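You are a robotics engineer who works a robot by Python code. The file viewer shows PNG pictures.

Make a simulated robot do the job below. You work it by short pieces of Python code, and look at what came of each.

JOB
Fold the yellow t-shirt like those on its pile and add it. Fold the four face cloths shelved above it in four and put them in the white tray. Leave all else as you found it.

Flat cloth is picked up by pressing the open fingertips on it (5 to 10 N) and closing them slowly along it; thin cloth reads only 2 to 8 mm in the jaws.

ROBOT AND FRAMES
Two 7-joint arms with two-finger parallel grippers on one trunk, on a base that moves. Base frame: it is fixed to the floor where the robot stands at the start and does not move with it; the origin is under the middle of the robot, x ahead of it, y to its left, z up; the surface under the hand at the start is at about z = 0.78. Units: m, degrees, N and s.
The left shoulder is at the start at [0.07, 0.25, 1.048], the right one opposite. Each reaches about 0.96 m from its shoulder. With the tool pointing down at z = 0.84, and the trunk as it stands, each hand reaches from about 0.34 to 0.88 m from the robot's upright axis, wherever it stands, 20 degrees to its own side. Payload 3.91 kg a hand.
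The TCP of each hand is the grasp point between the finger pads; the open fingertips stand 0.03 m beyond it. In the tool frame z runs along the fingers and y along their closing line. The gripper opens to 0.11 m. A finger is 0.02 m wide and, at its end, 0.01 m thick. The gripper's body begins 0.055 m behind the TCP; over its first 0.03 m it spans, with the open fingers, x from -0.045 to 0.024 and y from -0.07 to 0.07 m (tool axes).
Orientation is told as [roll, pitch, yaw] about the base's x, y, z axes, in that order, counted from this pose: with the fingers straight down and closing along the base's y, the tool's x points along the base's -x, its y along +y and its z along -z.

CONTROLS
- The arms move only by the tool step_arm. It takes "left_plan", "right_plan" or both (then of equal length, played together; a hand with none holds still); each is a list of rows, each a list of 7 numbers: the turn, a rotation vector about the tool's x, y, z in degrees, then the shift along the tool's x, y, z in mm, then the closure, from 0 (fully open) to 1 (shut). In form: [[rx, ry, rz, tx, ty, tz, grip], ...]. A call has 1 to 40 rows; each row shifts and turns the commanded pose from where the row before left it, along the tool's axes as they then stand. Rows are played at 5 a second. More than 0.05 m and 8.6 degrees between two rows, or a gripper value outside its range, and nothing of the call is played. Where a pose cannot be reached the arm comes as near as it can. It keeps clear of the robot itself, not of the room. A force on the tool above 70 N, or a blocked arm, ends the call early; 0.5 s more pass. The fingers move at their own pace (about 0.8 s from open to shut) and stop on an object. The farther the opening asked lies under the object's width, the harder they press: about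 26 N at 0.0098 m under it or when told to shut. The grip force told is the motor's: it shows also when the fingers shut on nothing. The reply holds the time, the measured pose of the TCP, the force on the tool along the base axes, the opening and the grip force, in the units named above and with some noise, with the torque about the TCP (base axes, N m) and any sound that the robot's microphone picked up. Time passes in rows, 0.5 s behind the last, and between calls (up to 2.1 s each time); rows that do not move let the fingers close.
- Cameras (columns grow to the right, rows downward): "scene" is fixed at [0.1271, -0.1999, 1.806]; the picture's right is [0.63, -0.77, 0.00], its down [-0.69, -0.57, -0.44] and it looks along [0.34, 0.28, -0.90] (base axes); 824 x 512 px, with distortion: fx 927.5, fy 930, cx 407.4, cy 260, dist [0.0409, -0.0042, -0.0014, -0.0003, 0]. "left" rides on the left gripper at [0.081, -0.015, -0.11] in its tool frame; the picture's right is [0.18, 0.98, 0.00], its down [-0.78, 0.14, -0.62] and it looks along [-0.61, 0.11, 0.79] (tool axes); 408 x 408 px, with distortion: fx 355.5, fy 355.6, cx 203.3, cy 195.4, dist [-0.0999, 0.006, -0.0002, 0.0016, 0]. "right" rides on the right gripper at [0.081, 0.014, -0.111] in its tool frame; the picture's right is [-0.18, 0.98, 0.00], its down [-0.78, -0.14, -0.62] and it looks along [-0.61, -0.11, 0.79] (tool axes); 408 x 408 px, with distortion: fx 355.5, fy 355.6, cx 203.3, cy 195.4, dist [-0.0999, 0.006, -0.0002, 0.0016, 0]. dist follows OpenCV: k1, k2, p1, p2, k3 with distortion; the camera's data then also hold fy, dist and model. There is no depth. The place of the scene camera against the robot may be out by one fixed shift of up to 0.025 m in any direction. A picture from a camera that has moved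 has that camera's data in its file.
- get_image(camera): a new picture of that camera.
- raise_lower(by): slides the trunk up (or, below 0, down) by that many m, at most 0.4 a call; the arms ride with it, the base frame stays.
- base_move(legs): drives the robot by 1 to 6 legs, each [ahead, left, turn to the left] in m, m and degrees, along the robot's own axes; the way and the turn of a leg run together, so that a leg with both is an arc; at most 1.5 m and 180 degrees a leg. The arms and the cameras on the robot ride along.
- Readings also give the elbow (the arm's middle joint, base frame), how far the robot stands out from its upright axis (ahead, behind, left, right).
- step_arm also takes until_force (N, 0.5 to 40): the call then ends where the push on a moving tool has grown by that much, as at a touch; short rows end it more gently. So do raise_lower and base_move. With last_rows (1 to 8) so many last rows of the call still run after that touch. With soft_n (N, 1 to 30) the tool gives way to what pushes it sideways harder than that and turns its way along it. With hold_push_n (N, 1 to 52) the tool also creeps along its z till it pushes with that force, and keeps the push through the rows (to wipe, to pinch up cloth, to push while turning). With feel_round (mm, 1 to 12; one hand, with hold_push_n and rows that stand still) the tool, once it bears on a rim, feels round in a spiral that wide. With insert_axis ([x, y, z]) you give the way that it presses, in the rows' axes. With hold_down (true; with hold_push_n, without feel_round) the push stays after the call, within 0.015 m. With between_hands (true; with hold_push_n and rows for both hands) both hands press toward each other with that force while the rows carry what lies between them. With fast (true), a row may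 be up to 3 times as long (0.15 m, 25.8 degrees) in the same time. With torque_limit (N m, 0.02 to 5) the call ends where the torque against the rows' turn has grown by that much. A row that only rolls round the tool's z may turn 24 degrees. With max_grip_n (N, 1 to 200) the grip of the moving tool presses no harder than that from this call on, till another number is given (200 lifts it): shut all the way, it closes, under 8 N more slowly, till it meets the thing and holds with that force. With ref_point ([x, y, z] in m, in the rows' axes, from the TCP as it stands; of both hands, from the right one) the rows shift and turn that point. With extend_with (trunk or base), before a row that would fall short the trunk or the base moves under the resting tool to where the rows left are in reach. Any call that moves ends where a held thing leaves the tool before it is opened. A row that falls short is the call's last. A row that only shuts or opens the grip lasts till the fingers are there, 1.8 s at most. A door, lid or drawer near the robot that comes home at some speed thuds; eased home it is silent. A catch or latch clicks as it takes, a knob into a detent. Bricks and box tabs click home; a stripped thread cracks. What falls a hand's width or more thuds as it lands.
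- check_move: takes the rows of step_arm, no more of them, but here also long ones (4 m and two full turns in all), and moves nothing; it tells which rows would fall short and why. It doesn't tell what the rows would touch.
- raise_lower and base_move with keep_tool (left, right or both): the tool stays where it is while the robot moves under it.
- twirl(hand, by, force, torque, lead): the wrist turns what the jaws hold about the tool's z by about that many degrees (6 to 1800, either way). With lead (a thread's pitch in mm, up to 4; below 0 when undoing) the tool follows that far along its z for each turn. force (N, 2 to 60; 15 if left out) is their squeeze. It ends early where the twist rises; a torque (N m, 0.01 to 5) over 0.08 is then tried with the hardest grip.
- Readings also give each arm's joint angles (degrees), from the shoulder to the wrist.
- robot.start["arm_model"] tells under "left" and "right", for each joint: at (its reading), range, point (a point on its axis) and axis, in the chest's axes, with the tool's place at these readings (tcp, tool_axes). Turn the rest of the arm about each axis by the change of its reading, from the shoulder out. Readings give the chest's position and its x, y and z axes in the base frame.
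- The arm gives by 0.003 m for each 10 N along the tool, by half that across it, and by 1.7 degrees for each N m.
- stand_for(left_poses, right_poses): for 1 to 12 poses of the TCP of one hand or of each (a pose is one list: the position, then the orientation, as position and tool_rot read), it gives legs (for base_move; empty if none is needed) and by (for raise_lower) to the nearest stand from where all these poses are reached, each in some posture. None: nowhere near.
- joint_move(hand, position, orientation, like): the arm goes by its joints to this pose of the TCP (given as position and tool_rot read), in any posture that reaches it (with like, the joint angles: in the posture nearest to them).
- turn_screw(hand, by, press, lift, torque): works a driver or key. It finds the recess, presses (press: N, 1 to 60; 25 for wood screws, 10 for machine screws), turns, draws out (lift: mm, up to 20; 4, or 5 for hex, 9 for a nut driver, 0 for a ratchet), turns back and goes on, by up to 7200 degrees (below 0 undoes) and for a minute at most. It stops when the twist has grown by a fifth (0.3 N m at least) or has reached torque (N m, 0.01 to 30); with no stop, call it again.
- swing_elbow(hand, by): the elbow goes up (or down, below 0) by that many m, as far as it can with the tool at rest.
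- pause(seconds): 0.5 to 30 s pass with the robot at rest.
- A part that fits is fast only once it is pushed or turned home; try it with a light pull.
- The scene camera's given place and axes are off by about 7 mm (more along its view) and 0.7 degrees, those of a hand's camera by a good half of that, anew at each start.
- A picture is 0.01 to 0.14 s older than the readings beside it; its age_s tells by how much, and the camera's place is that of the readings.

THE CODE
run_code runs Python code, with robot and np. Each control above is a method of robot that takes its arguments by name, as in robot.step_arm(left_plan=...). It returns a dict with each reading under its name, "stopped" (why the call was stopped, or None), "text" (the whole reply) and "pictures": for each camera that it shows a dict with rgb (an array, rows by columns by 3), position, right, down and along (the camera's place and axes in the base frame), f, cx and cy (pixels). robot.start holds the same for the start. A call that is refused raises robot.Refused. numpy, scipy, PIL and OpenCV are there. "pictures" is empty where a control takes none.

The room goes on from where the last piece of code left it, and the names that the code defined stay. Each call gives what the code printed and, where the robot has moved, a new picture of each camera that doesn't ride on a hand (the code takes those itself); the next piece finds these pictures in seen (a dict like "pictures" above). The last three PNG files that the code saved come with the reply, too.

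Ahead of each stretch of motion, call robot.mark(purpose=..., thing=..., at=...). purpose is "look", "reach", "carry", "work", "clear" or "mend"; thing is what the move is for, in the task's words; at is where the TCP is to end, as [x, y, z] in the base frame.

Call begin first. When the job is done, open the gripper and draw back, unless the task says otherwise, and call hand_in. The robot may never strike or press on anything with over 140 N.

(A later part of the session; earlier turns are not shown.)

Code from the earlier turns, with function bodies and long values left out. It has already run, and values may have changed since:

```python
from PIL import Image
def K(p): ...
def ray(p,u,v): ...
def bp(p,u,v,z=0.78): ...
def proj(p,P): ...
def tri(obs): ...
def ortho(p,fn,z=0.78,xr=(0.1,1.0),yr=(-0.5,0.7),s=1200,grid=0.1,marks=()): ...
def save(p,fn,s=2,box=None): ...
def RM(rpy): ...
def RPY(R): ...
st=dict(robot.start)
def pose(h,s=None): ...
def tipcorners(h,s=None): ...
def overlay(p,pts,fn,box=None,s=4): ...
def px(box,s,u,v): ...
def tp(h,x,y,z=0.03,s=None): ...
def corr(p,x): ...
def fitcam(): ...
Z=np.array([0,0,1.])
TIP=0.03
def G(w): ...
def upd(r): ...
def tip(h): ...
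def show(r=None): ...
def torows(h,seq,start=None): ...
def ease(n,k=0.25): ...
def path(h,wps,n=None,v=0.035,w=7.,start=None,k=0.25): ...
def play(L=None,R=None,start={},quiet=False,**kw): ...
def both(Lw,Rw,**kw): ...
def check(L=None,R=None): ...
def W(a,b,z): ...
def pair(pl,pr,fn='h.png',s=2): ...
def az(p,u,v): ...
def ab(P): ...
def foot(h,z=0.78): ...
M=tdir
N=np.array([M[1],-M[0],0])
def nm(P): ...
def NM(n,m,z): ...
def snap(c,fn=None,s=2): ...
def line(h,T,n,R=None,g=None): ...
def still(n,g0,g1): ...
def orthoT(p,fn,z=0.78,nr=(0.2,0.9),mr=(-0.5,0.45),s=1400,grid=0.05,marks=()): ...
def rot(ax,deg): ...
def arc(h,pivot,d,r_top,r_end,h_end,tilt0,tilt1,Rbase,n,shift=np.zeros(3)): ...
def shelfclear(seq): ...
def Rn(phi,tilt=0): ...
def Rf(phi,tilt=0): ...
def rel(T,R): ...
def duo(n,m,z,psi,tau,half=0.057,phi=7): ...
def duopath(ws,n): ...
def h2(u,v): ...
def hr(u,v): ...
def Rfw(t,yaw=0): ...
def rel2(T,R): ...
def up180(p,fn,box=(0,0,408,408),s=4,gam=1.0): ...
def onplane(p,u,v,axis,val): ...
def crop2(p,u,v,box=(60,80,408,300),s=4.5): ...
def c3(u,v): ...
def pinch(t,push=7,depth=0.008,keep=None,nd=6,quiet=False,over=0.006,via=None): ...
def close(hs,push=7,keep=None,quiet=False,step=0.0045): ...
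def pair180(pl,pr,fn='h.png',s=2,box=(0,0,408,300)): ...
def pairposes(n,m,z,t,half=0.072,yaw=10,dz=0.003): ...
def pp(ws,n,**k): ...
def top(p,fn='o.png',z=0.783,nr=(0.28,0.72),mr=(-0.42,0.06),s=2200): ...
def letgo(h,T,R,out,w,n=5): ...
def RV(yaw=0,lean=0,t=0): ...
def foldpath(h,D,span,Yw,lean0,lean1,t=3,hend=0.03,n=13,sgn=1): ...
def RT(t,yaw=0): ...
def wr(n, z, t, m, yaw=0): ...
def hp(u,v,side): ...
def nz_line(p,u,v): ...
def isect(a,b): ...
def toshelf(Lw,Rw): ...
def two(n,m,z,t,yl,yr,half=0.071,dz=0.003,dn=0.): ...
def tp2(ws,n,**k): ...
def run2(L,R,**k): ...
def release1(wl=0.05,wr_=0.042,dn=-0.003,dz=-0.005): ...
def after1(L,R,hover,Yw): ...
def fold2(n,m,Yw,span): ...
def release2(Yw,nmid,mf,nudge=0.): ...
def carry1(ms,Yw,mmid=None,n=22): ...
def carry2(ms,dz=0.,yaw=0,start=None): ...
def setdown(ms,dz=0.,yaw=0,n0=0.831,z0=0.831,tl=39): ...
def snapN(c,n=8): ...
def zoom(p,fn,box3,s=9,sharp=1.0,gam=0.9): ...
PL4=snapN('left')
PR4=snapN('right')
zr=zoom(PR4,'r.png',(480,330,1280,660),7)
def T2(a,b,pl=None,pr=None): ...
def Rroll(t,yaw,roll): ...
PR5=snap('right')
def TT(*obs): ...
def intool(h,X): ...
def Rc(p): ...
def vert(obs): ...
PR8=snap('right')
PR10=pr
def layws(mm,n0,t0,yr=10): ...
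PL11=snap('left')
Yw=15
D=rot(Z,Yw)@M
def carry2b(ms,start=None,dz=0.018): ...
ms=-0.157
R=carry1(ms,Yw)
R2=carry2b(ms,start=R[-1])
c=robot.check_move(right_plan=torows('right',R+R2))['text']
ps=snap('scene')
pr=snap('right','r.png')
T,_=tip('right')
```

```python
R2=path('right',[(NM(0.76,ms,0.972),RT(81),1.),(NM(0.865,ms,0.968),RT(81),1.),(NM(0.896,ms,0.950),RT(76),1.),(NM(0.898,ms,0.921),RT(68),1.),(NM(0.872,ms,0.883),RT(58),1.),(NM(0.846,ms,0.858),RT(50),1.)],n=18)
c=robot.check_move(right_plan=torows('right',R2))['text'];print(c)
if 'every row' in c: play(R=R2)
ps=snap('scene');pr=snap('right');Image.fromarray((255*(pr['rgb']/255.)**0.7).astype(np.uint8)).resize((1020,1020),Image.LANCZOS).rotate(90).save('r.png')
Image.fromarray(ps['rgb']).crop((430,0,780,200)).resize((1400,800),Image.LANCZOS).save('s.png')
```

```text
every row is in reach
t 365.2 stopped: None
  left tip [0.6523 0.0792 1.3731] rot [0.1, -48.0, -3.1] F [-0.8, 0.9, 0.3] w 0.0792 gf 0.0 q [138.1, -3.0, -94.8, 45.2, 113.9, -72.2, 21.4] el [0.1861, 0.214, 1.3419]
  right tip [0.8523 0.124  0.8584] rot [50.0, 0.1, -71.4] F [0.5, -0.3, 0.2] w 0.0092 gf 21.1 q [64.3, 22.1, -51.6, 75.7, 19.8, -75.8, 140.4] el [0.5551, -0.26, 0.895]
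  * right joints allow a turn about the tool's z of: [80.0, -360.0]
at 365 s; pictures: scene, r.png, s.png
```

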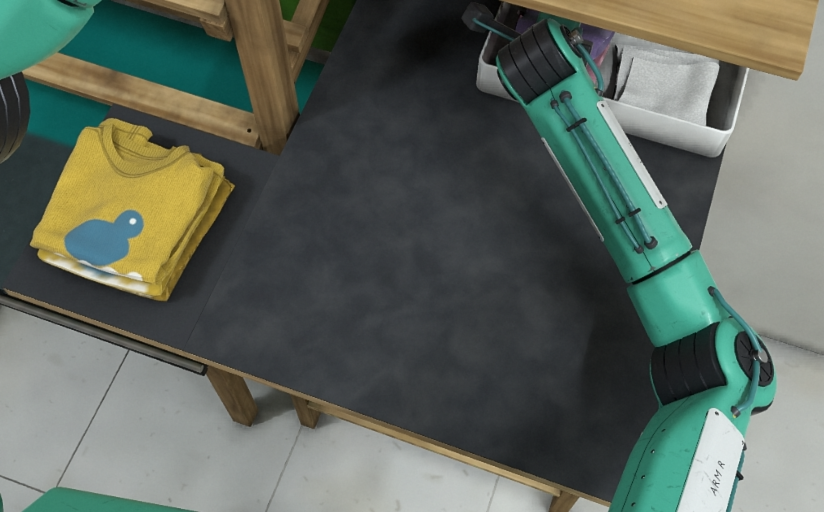

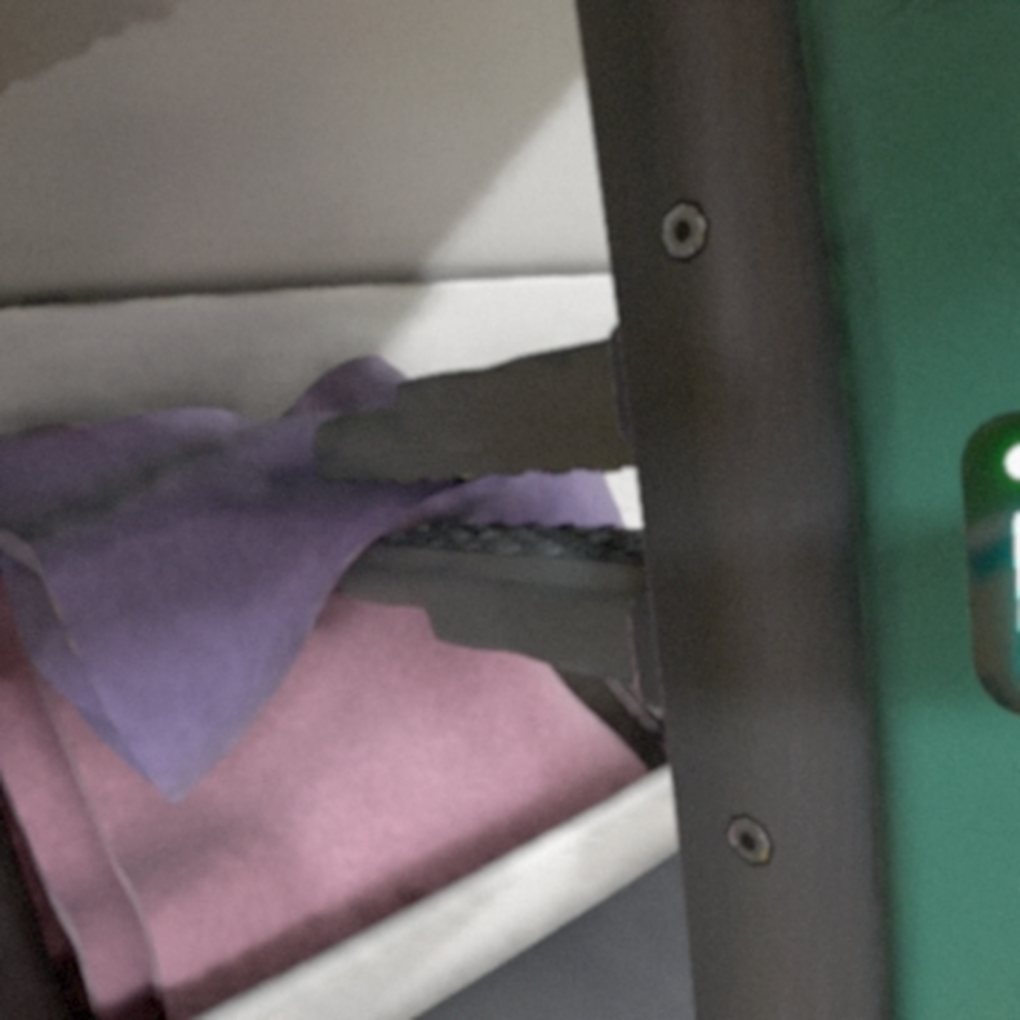

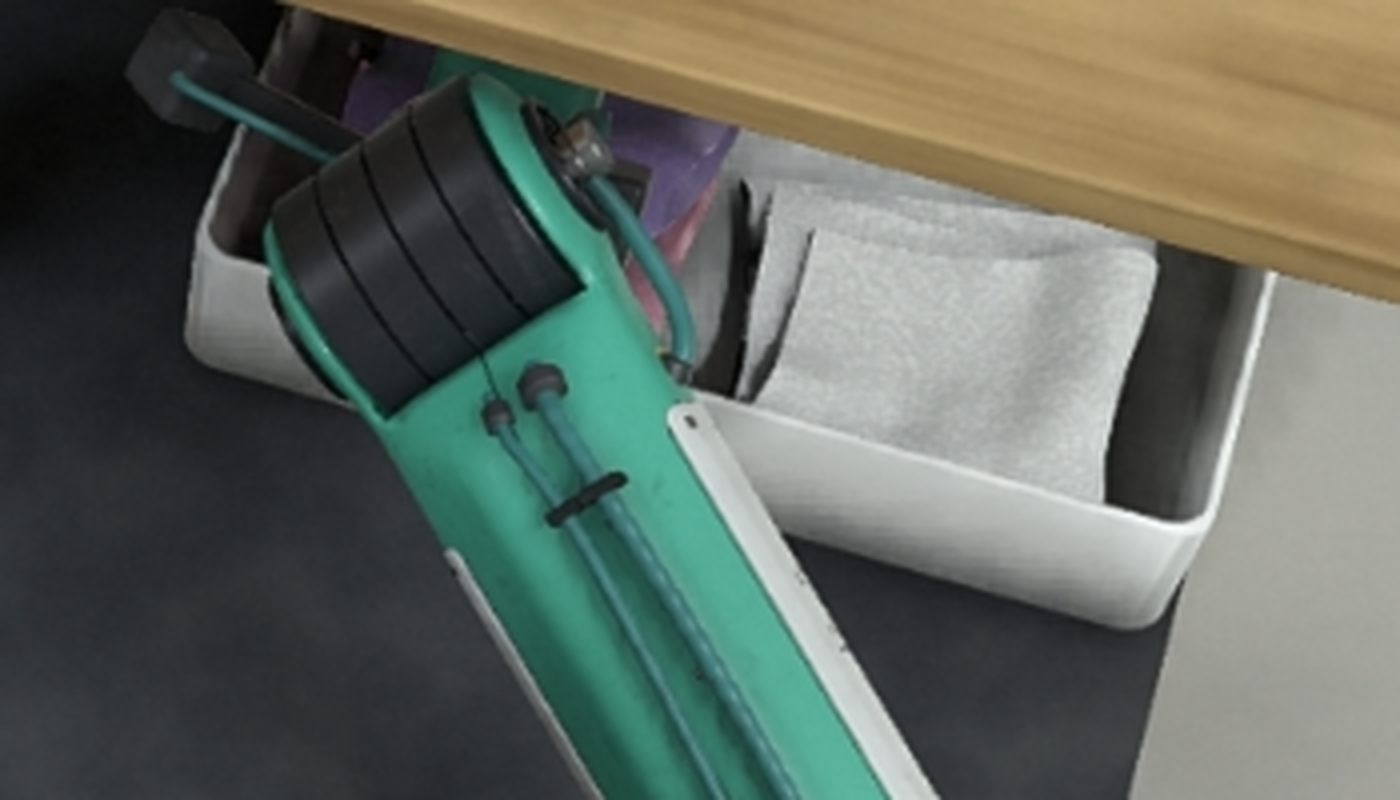

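```python
def setdownb(ms,n0=0.830,z0=0.845,tl=44,mend=None):
    Rt=RT(tl);T=NM(n0,ms,z0);up=Rt[:,1]*np.sign(Rt[2,1])
    R=path('right',[(T,Rt,1.)],n=3,k=0)
    R+=[(T+0.001*up,Rt,G(0.014)),(T+0.003*up,Rt,G(0.022)),(T+0.005*up,Rt,G(0.028)),(T+0.005*up,Rt,G(0.028))]
    R2=path('right',[(NM(0.820,ms,0.878),RT(55),None),(NM(0.785,ms,0.905),RT(64),None),(NM(0.68,ms-0.02 if mend is None else mend,0.937),RT(66,12),None)],start=R[-1],n=10)
    return R,R2
Ra,Rb=setdownb(ms)
c=robot.check_move(right_plan=torows('right',Ra+Rb))['text'];print(c)
if 'every row' in c:
    play(R=Ra)
    robot.mark(purpose='clear',thing='purple face cloth in the tray',at=(Rb[-1][0]-Rb[-1][1][:,2]*TIP).tolist())
    play(R=Rb)
ps=snap('scene');pr=snap('right');Image.fromarray((255*(pr['rgb']/255.)**0.7).astype(np.uint8)).resize((1020,1020),Image.LANCZOS).rotate(90).save('r.png')
Image.fromarray(ps['rgb']).crop((430,0,780,200)).resize((1400,800),Image.LANCZOS).save('s.png')
```

```text
every row is in reach
t 366.9 stopped: None
  left tip [0.6523 0.0792 1.3729] rot [0.1, -47.9, -3.1] F [-0.6, 0.9, 0.3] w 0.0792 gf 0.1 q [138.1, -3.0, -94.8, 45.2, 113.9, -72.2, 21.4] el [0.1861, 0.214, 1.3419]
  right tip [0.8395 0.12   0.8479] rot [44.2, -0.1, -71.0] F [0.2, 0.1, 0.2] w 0.0279 gf 0.1 q [64.4, 21.6, -50.5, 75.4, 24.1, -80.0, 138.1] el [0.5539, -0.257, 0.8951]
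  * right joints allow a turn about the tool's z of: [80.0, -340.0]
t 369.3 stopped: None
  left tip [0.6523 0.0793 1.3728] rot [0.1, -47.9, -3.1] F [-0.8, 0.7, 0.2] w 0.0792 gf 0.0 q [138.0, -2.9, -94.9, 45.3, 113.9, -72.2, 21.4] el [0.1862, 0.215, 1.342]
  right tip [0.7004 0.0517 0.9371] rot [65.8, 0.1, -59.1] F [0.2, 0.0, 0.4] w 0.0277 gf 0.0 q [55.5, 39.6, -50.4, 118.7, 15.3, -80.3, 146.8] el [0.5439, -0.3899, 0.8778]
  * right joints allow a turn about the tool's z of: [80.0, -360.0]
at 369 s; pictures: scene, r.png, s.png
```

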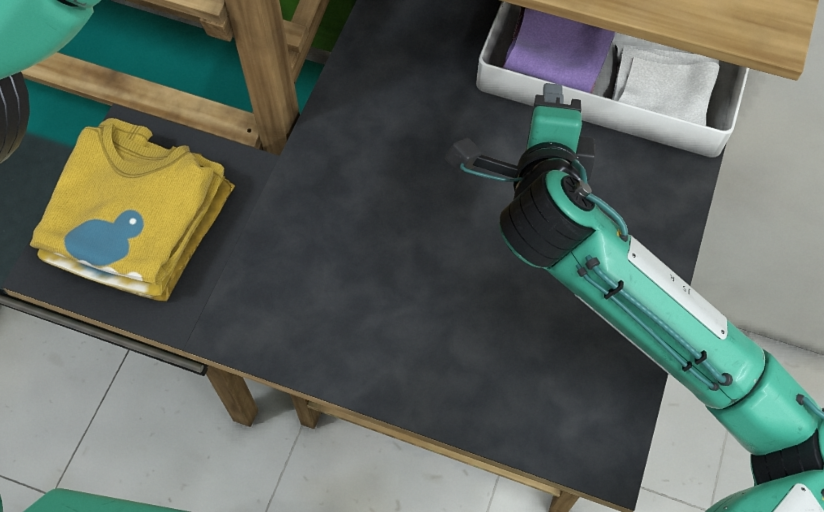

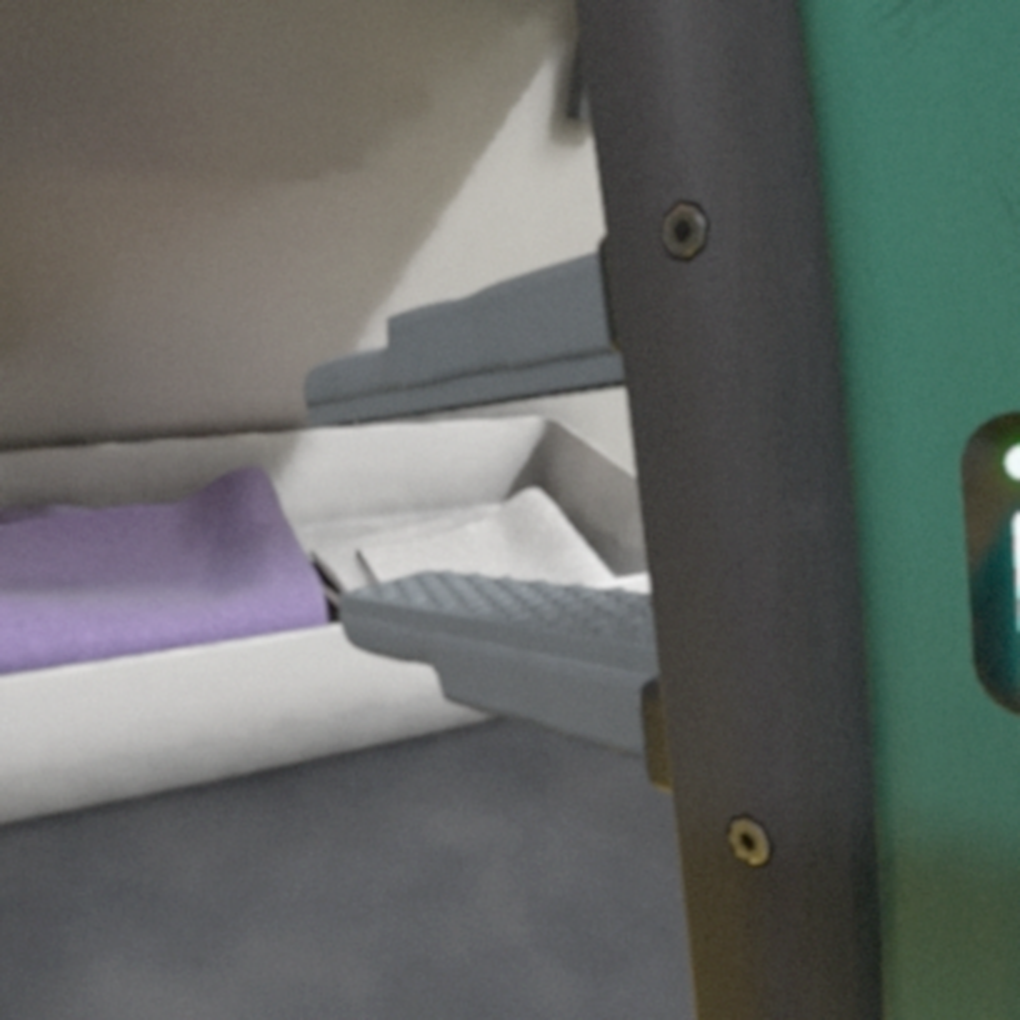

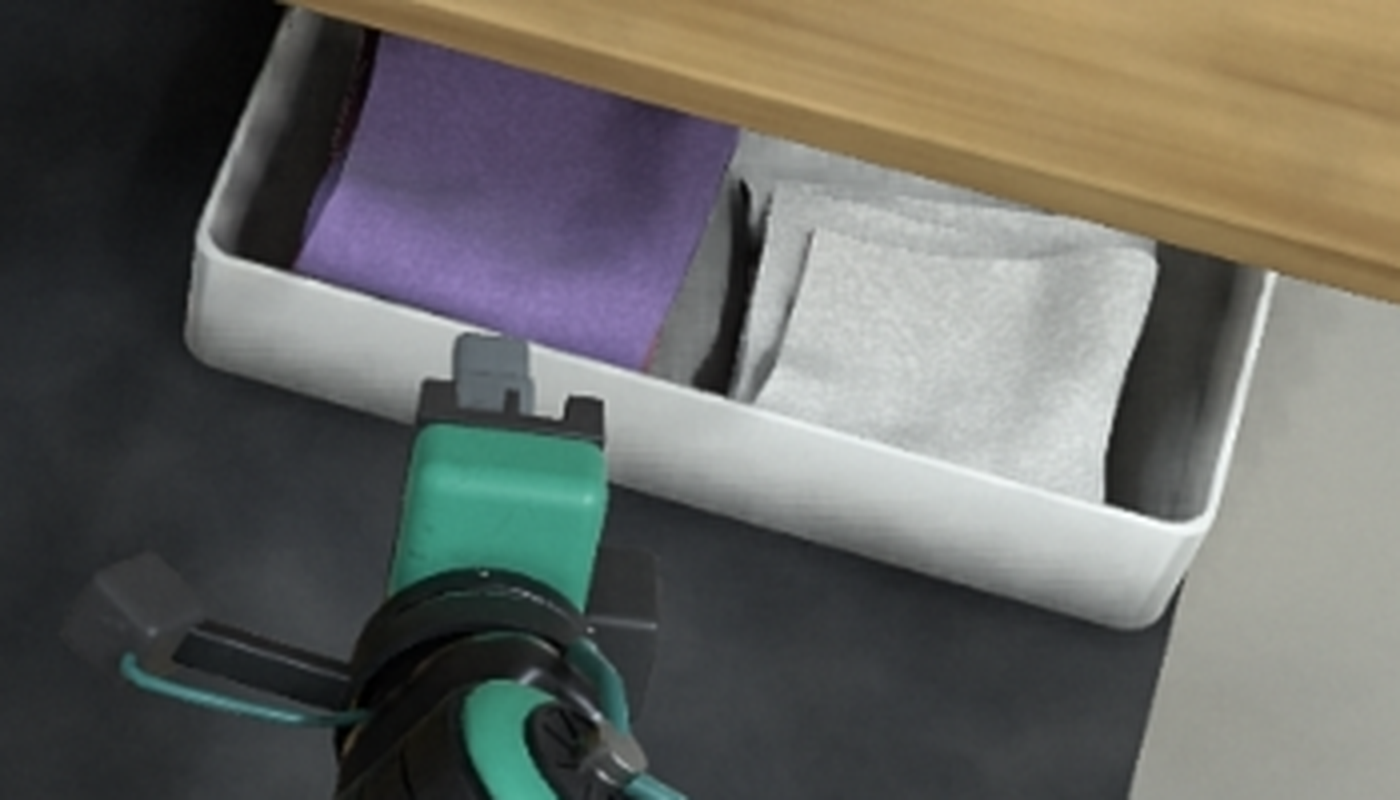

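```python
Rw=[(NM(0.58,-0.22,0.985),rot(Z,25)@RT(55),G(0.04)),(NM(0.535,-0.30,1.13),rot(Z,-25)@rot(N,25)@Rfw(35),G(0.07)),(NM(0.55,-0.345,1.31),Rfw(40,0),G(0.09)),(NM(0.635,-0.36,1.40),Rfw(41,3),G(0.09))]
R=path('right',Rw,n=25);c=robot.check_move(right_plan=torows('right',R))['text'];print(c)
if 'every row' in c:
    robot.mark(purpose='reach',thing='orange face cloth: right front corner',at=(R[-1][0]-R[-1][1][:,2]*TIP).tolist())
    play(R=R)
    PR13=snap('right');up180(PR13,'r.png',(0,0,408,300),3.5,0.9);PL13=snap('left');up180(PL13,'l.png',(0,0,408,300),3.5,0.9)
```

```text
every row is in reach
t 374.8 stopped: None
  left tip [0.6523 0.0789 1.373 ] rot [0.1, -47.9, -3.2] F [-0.7, 0.9, 0.3] w 0.0792 gf 0.0 q [138.0, -2.9, -94.8, 45.1, 113.9, -72.2, 21.3] el [0.1862, 0.215, 1.342]
  right tip [ 0.7155 -0.1355  1.4003] rot [-0.2, -41.1, 21.8] F [0.1, -0.1, 0.3] w 0.0886 gf 0.1 q [142.7, 39.9, -90.1, 67.7, 90.2, -103.1, 33.8] el [0.478, -0.427, 1.301]
  * right joints allow a turn about the tool's z of: [130.0, -200.0]
at 375 s; pictures: scene, r.png, l.png
```

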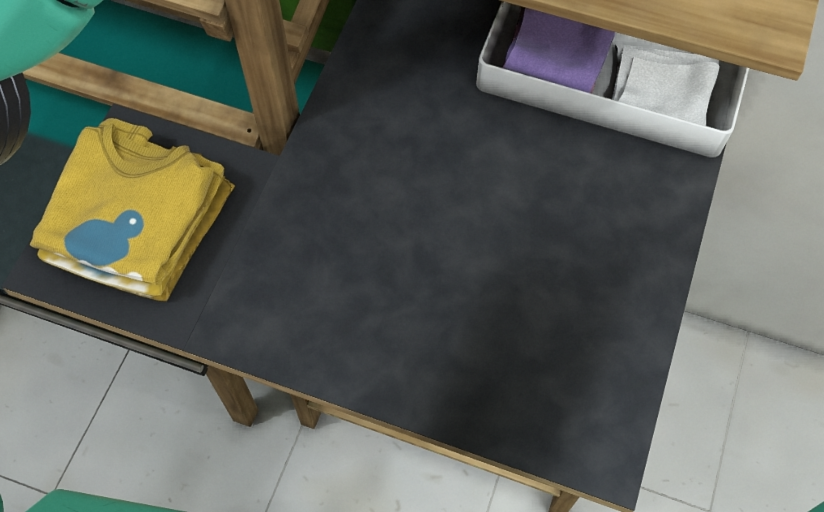

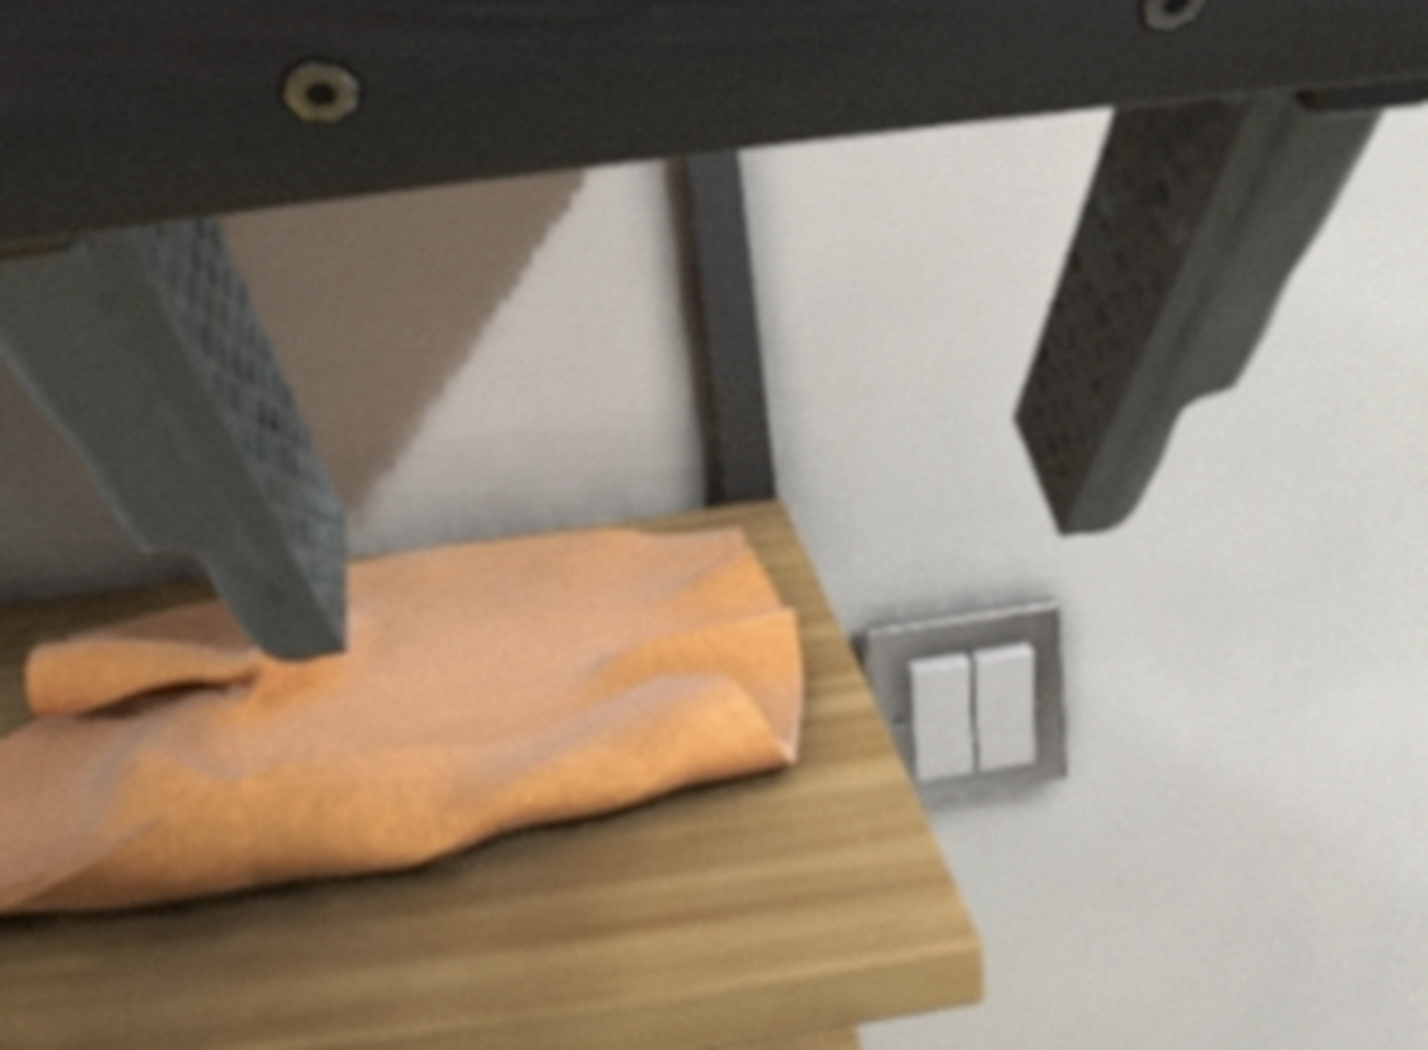

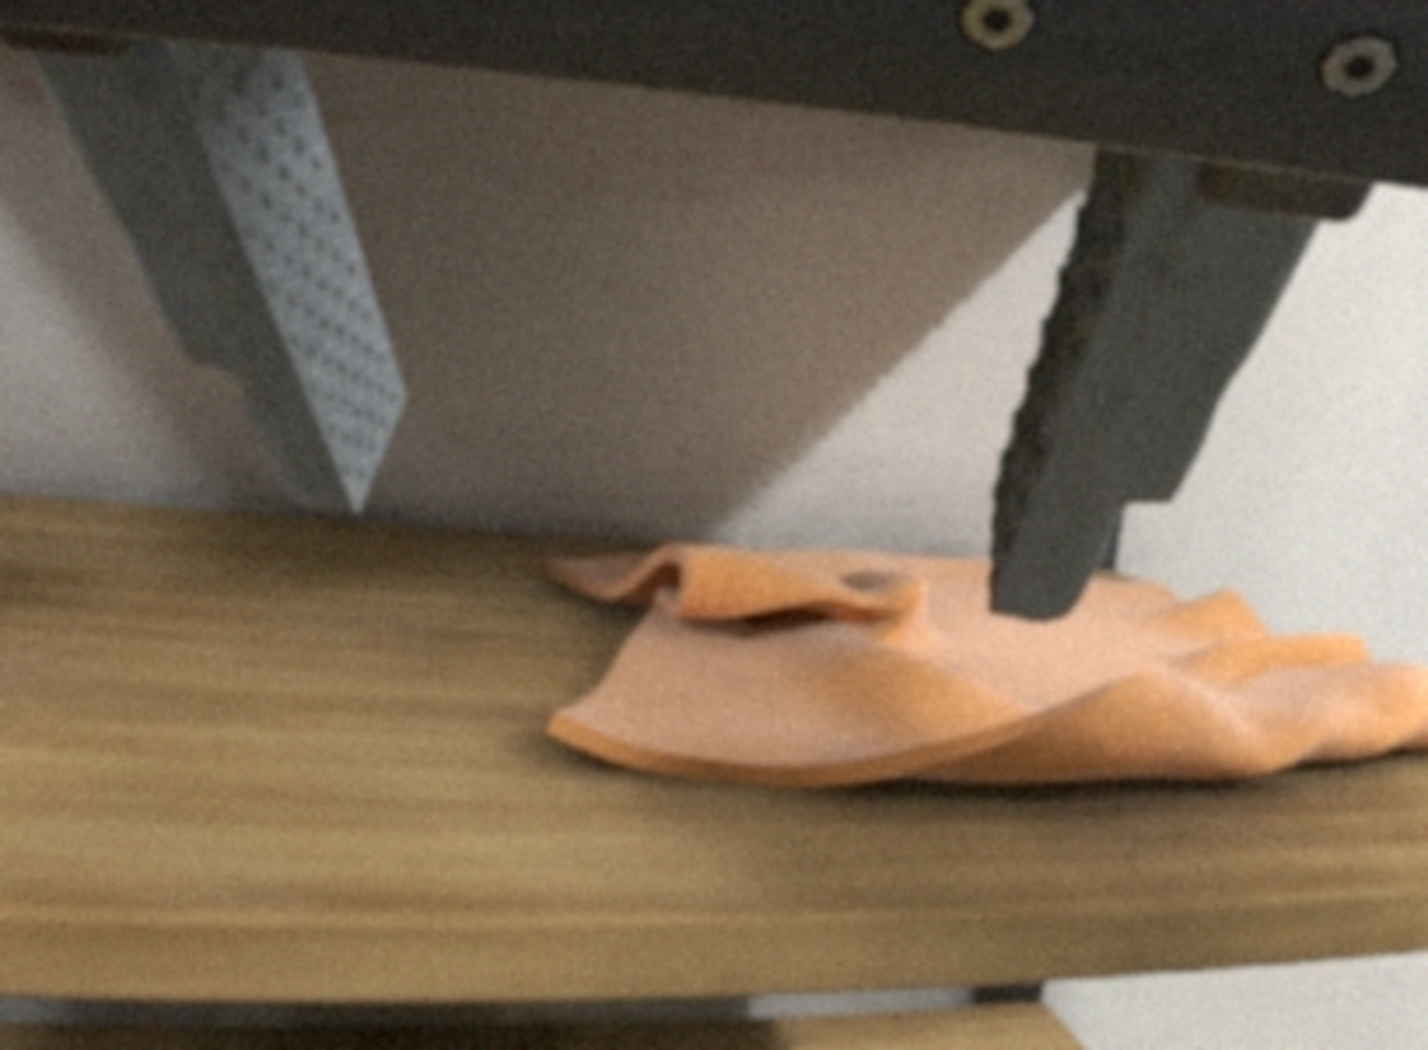

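```python
PR13=snapN('right',6)
z13=zoom(PR13,'r.png',(380,500,900,900),10,sharp=1.2,gam=1.3)
z11=zoom(PL11,'l.png',(740,440,1200,720),11,sharp=0.8,gam=1.3)
z10=zoom(PR10,'r2.png',(950,380,1428,660),11,sharp=1.0,gam=1.2)
```

```text
at 375 s; pictures: r.png, l.png, r2.png
```

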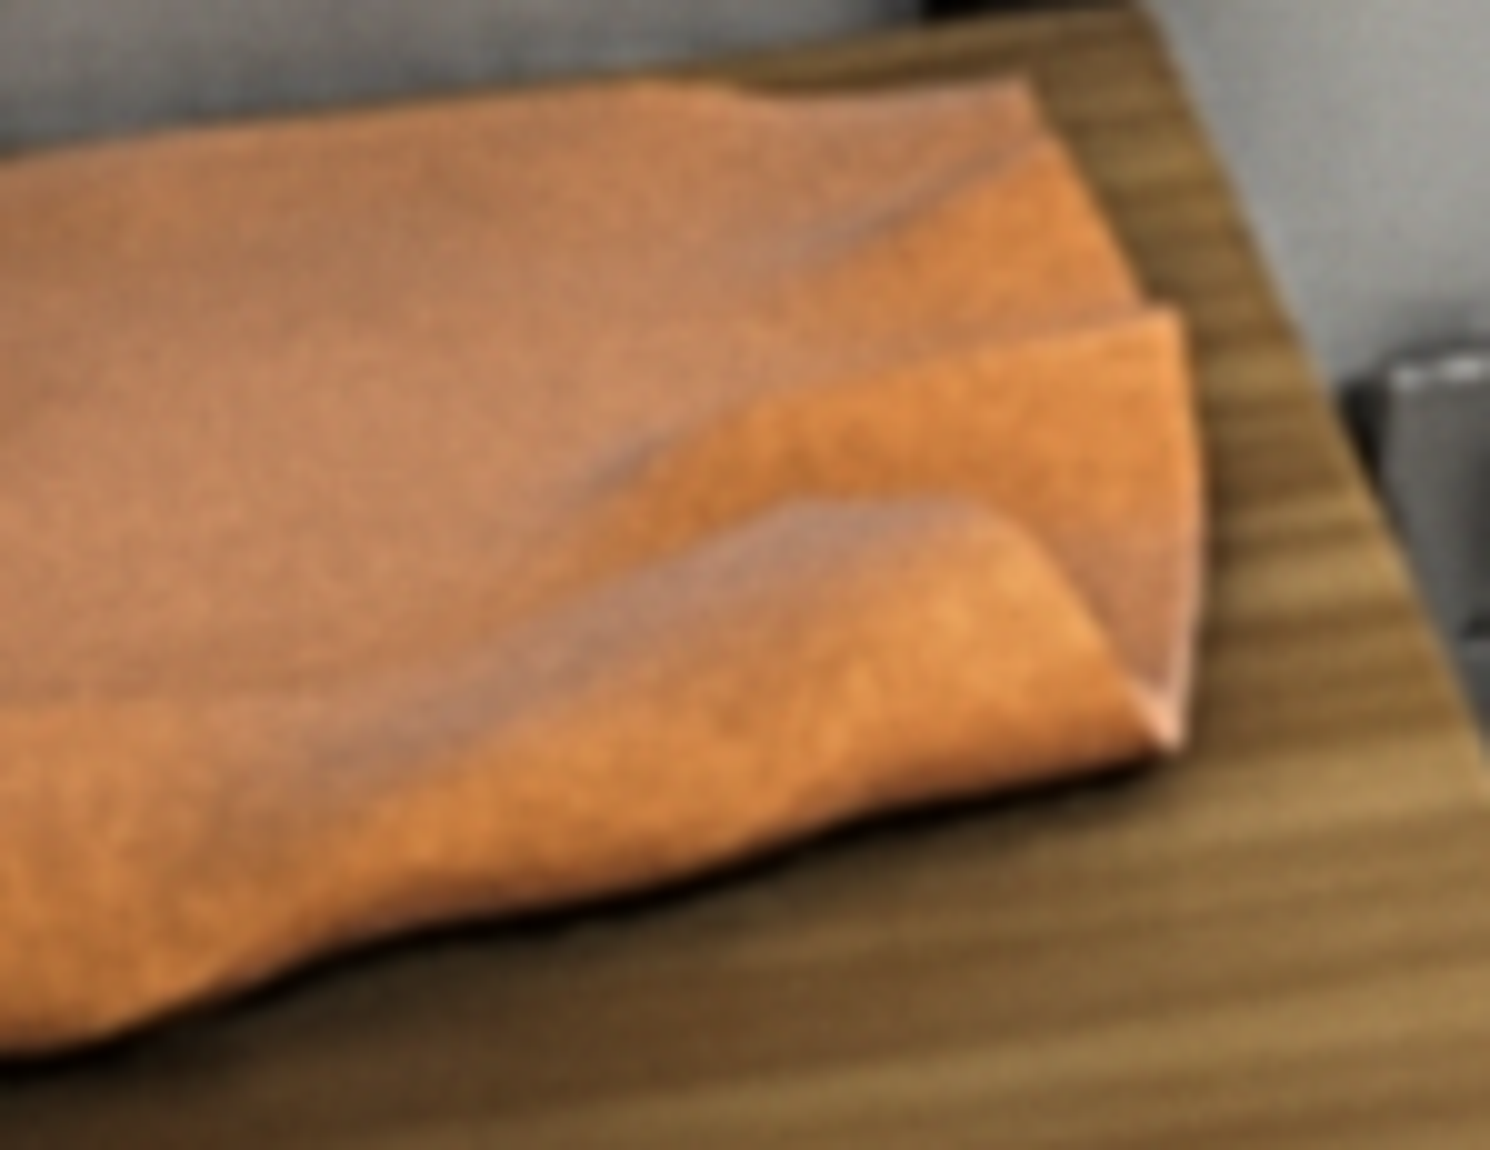

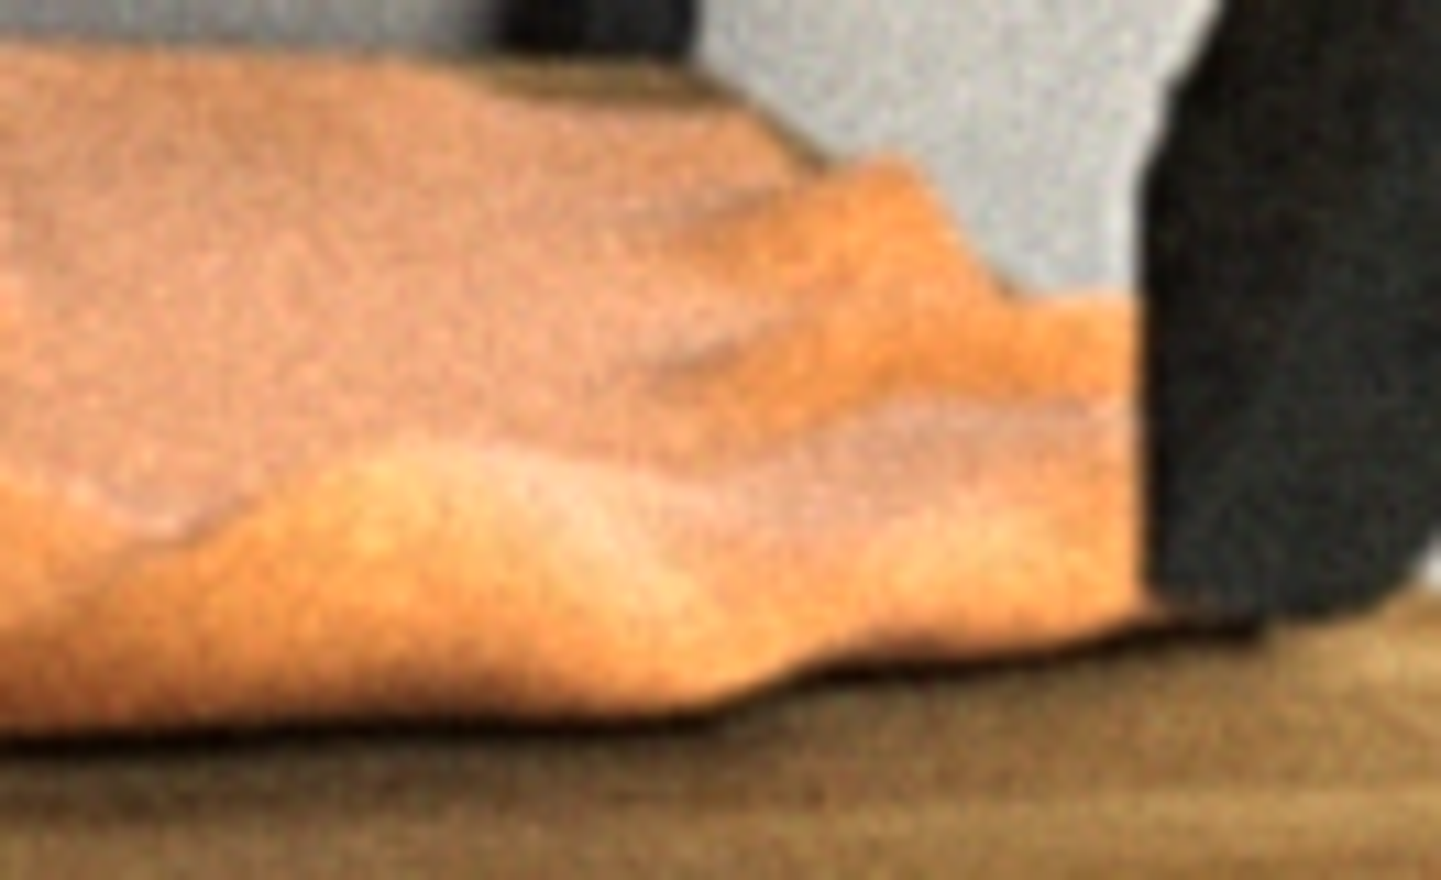

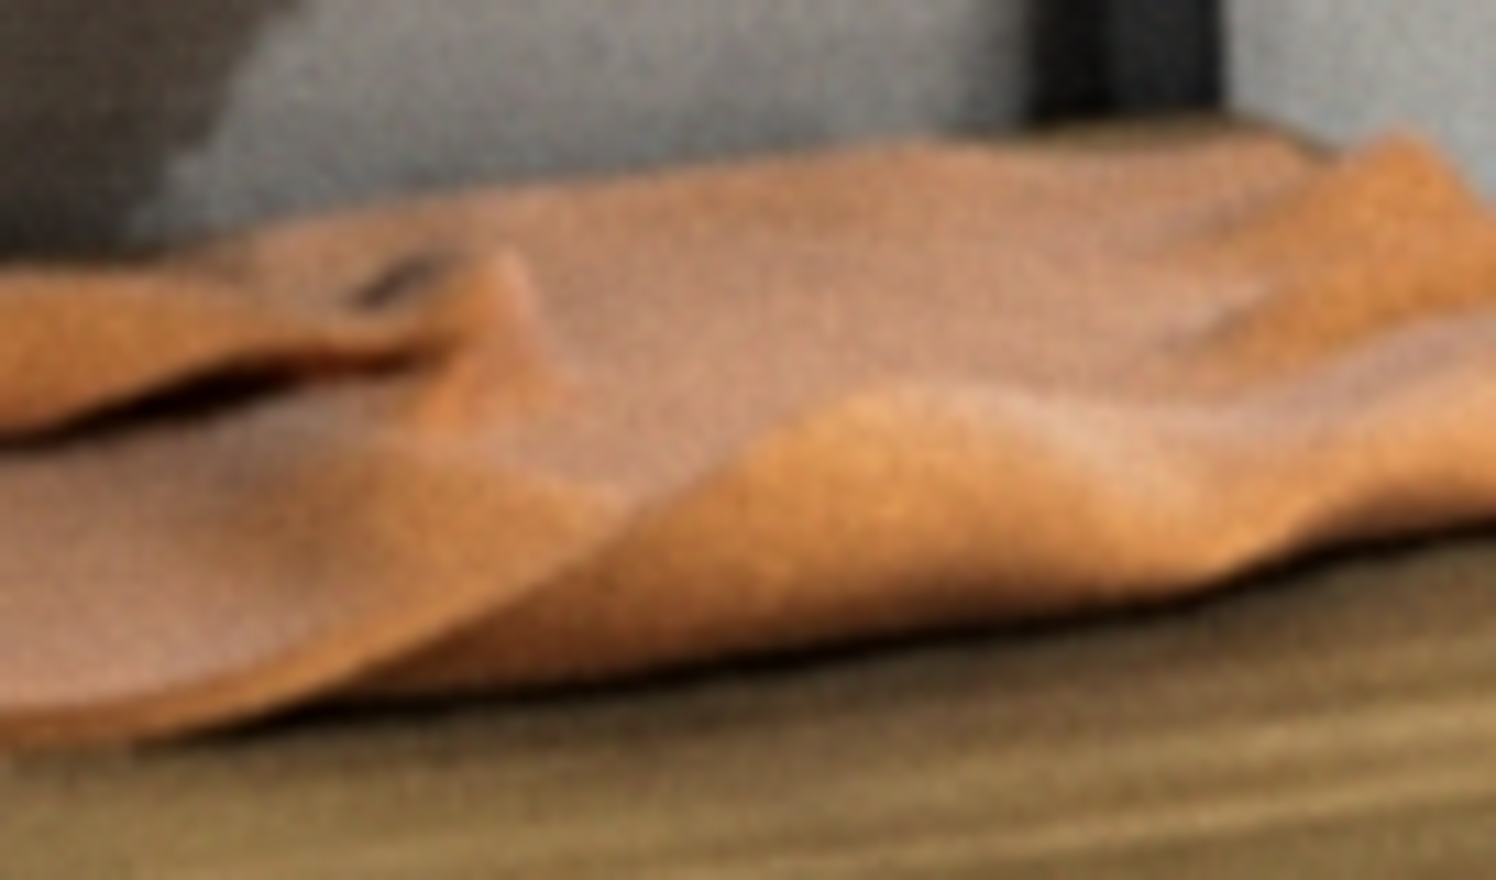

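```python
print('corner',TT((PR13,z13(800,503)),(PL11,z11(900,402))))
print('corner',TT((PR13,z13(800,503)),(PL13,c3(1330,662))))
print('ridge2 end',TT((PR13,z13(1175,312)),(PL13,c3(1358,637))))
print('ridge1 end',TT((PR13,z13(1050,140)),(PL13,c3(1235,592))),TT((PR13,z13(1050,140)),(PR10,z10(1410,138))))
print('BR',TT((PR13,z13(1025,80)),(PR10,z10(1275,145))))
print('bulge',TT((PR13,z13(90,1040)),(PL13,c3(1255,772))),TT((PR13,z13(90,1040)),(PR10,z10(1195,580))))
print('FL',TT((PL13,c3(553,720)),(PR8,c3(900,735))),TT((PL13,c3(553,720)),(PL11,c3(385,635))))
for z in (1.30,1.305):
    print(z,'shelf FR',nm(bp(PR13,*c3(980,940),z)),'BR',nm(bp(PR13,*c3(780,502),z)),'fold end',nm(bp(PR13,*z13(1175,748),z)),'fold',[nm(bp(PR13,*z13(*q),z)).tolist() for q in[(870,810),(330,950),(90,1040)]],'ridge foot',nm(bp(PR13,*z13(1195,545),z)))
for z in(1.315,1.32,1.325,1.33): print(z,[nm(bp(PR13,*z13(*q),z)).tolist() for q in[(800,503),(990,505),(1070,590),(400,690),(0,710)]])
print(nm(PR13['position']))
```

```text
corner ([0.7691, -0.3509, 1.3137], [0.004, 0.004])
corner ([0.7518, -0.3513, 1.3226], [0.0033, 0.0033])
ridge2 end ([0.7793, -0.387, 1.3224], [0.0038, 0.0038])
ridge1 end ([0.8304, -0.3813, 1.3219], [0.0039, 0.0039]) ([0.8529, -0.3822, 1.3184], [0.0005, 0.0005])
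BR ([0.8981, -0.3835, 1.3095], [0.0001, 0.0001])
bulge ([0.7105, -0.2957, 1.3085], [0.0025, 0.0025]) ([0.7213, -0.2927, 1.3061], [0.0012, 0.0012])
FL ([0.7126, -0.1353, 1.3149], [0.0001, 0.0001]) ([0.7198, -0.1372, 1.3108], [0.0012, 0.0012])
1.3 shelf FR [ 0.675 -0.404  1.3  ] BR [ 0.951 -0.404  1.3  ] fold end [ 0.75  -0.379  1.3  ] fold [[0.747, -0.353, 1.3], [0.738, -0.309, 1.3], [0.729, -0.291, 1.3]] ridge foot [ 0.786 -0.387  1.3  ]
1.305 shelf FR [ 0.668 -0.402  1.305] BR [ 0.936 -0.402  1.305] fold end [ 0.741 -0.379  1.305] fold [[0.738, -0.353, 1.305], [0.729, -0.311, 1.305], [0.721, -0.293, 1.305]] ridge foot [ 0.776 -0.386  1.305]
1.315 [[0.776, -0.351, 1.315], [0.77, -0.367, 1.315], [0.752, -0.372, 1.315], [0.751, -0.316, 1.315], [0.757, -0.282, 1.315]]
1.32 [[0.765, -0.351, 1.32], [0.759, -0.367, 1.32], [0.742, -0.372, 1.32], [0.741, -0.318, 1.32], [0.747, -0.285, 1.32]]
1.325 [[0.754, -0.351, 1.325], [0.749, -0.366, 1.325], [0.732, -0.371, 1.325], [0.731, -0.319, 1.325], [0.737, -0.287, 1.325]]
1.33 [[0.744, -0.351, 1.33], [0.738, -0.366, 1.33], [0.722, -0.37, 1.33], [0.721, -0.32, 1.33], [0.727, -0.29, 1.33]]
[ 0.48  -0.355  1.453]
at 375 s; pictures: none, as the robot has not moved
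```

```python
for z in(1.30,1.304):
    print(z,'shelf edge',nm(bp(PL13,*c3(300,915),z)),nm(bp(PL13,*c3(1200,905),z)))
    print(' front',[nm(bp(PL13,*c3(*q),z)).tolist() for q in[(520,748),(650,772),(800,787),(1000,783),(1255,775)]])
    print(' side',[nm(bp(PL13,*c3(*q),z)).tolist() for q in[(600,690),(625,640),(650,610)]])
print(TT((PL13,c3(553,720)),(PL4,c3(1057,590))),TT((PR5,c3(990,1008)),(PR8,c3(900,735))),TT((PR4,zr(78,525)),(PR8,c3(900,735))))
for z in(1.30,1.304):
    print('R8',[nm(bp(PR8,*c3(*q),z)).tolist() for q in[(872,797),(1050,803),(1200,808),(1400,790)]],'side',[nm(bp(PR8,*c3(*q),z)).tolist() for q in[(1020,690),(1080,640),(1150,590)]])
```

```text
1.3 shelf edge [ 0.668 -0.093  1.3  ] [ 0.665 -0.249  1.3  ]
 front [[0.734, -0.133, 1.3], [0.723, -0.158, 1.3], [0.717, -0.189, 1.3], [0.719, -0.236, 1.3], [0.722, -0.308, 1.3]]
 side [[0.77, -0.156, 1.3], [0.809, -0.17, 1.3], [0.839, -0.183, 1.3]]
1.304 shelf edge [ 0.661 -0.093  1.304] [ 0.658 -0.244  1.304]
 front [[0.725, -0.131, 1.304], [0.714, -0.156, 1.304], [0.708, -0.185, 1.304], [0.71, -0.231, 1.304], [0.713, -0.3, 1.304]]
 side [[0.759, -0.154, 1.304], [0.797, -0.167, 1.304], [0.826, -0.18, 1.304]]
([0.7176, -0.136, 1.3111], [0.0016, 0.0016]) ([0.7265, -0.1333, 1.3112], [0.0, 0.0]) ([0.7582, -0.1282, 1.3024], [0.0002, 0.0002])
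R8 [[0.739, -0.127, 1.3], [0.732, -0.149, 1.3], [0.726, -0.165, 1.3], [0.725, -0.187, 1.3]] side [[0.787, -0.144, 1.3], [0.819, -0.155, 1.3], [0.861, -0.171, 1.3]]
R8 [[0.727, -0.129, 1.304], [0.72, -0.149, 1.304], [0.715, -0.165, 1.304], [0.714, -0.184, 1.304]] side [[0.771, -0.145, 1.304], [0.8, -0.155, 1.304], [0.839, -0.17, 1.304]]
at 375 s; pictures: none, as the robot has not moved
```

```python
Rl=Rfw(55,-15);Rr=Rfw(53,8)
Lw=[(NM(0.70,-0.15,1.352),Rfw(53,-17),G(0.042)),(NM(0.733,-0.161,1.331),Rl,G(0.036))]
Rw=[(NM(0.70,-0.359,1.372),Rfw(50,6),G(0.05)),(NM(0.742,-0.355,1.348),Rr,G(0.042))]
robot.mark(purpose='reach',thing='orange face cloth: front corners',at=(NM(0.736,-0.162,1.311)-Rl[:,2]*TIP).tolist())
toshelf(Lw,Rw)
PL14=snap('left');PR14=snap('right');up180(PR14,'r.png',(0,0,408,300),3.5,1.1)
overlay(PL14,foot('left',1.304),'l.png',None,2);Image.open('l.png').rotate(180).save('l.png')
```

```text
every row is in reach 5
t 376.4 stopped: None
  left tip [0.7453 0.0845 1.332 ] rot [-0.1, -55.0, 3.7] F [-0.9, 1.1, 0.7] w 0.0377 gf 0.0 q [131.2, -12.7, -98.3, 32.3, 106.1, -62.9, 24.0] el [0.2411, 0.1699, 1.2981]
  right tip [ 0.8165 -0.0966  1.3487] rot [0.4, -53.1, 26.6] F [0.2, -0.1, 0.5] w 0.0418 gf 0.1 q [133.0, 43.6, -90.2, 70.0, 83.0, -81.9, 29.4] el [0.5129, -0.4299, 1.2529]
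  * left joints allow a turn about the tool's z of: [190.0, -150.0]
  * right joints allow a turn about the tool's z of: [140.0, -200.0]
at 376 s; pictures: scene, r.png, l.png
```

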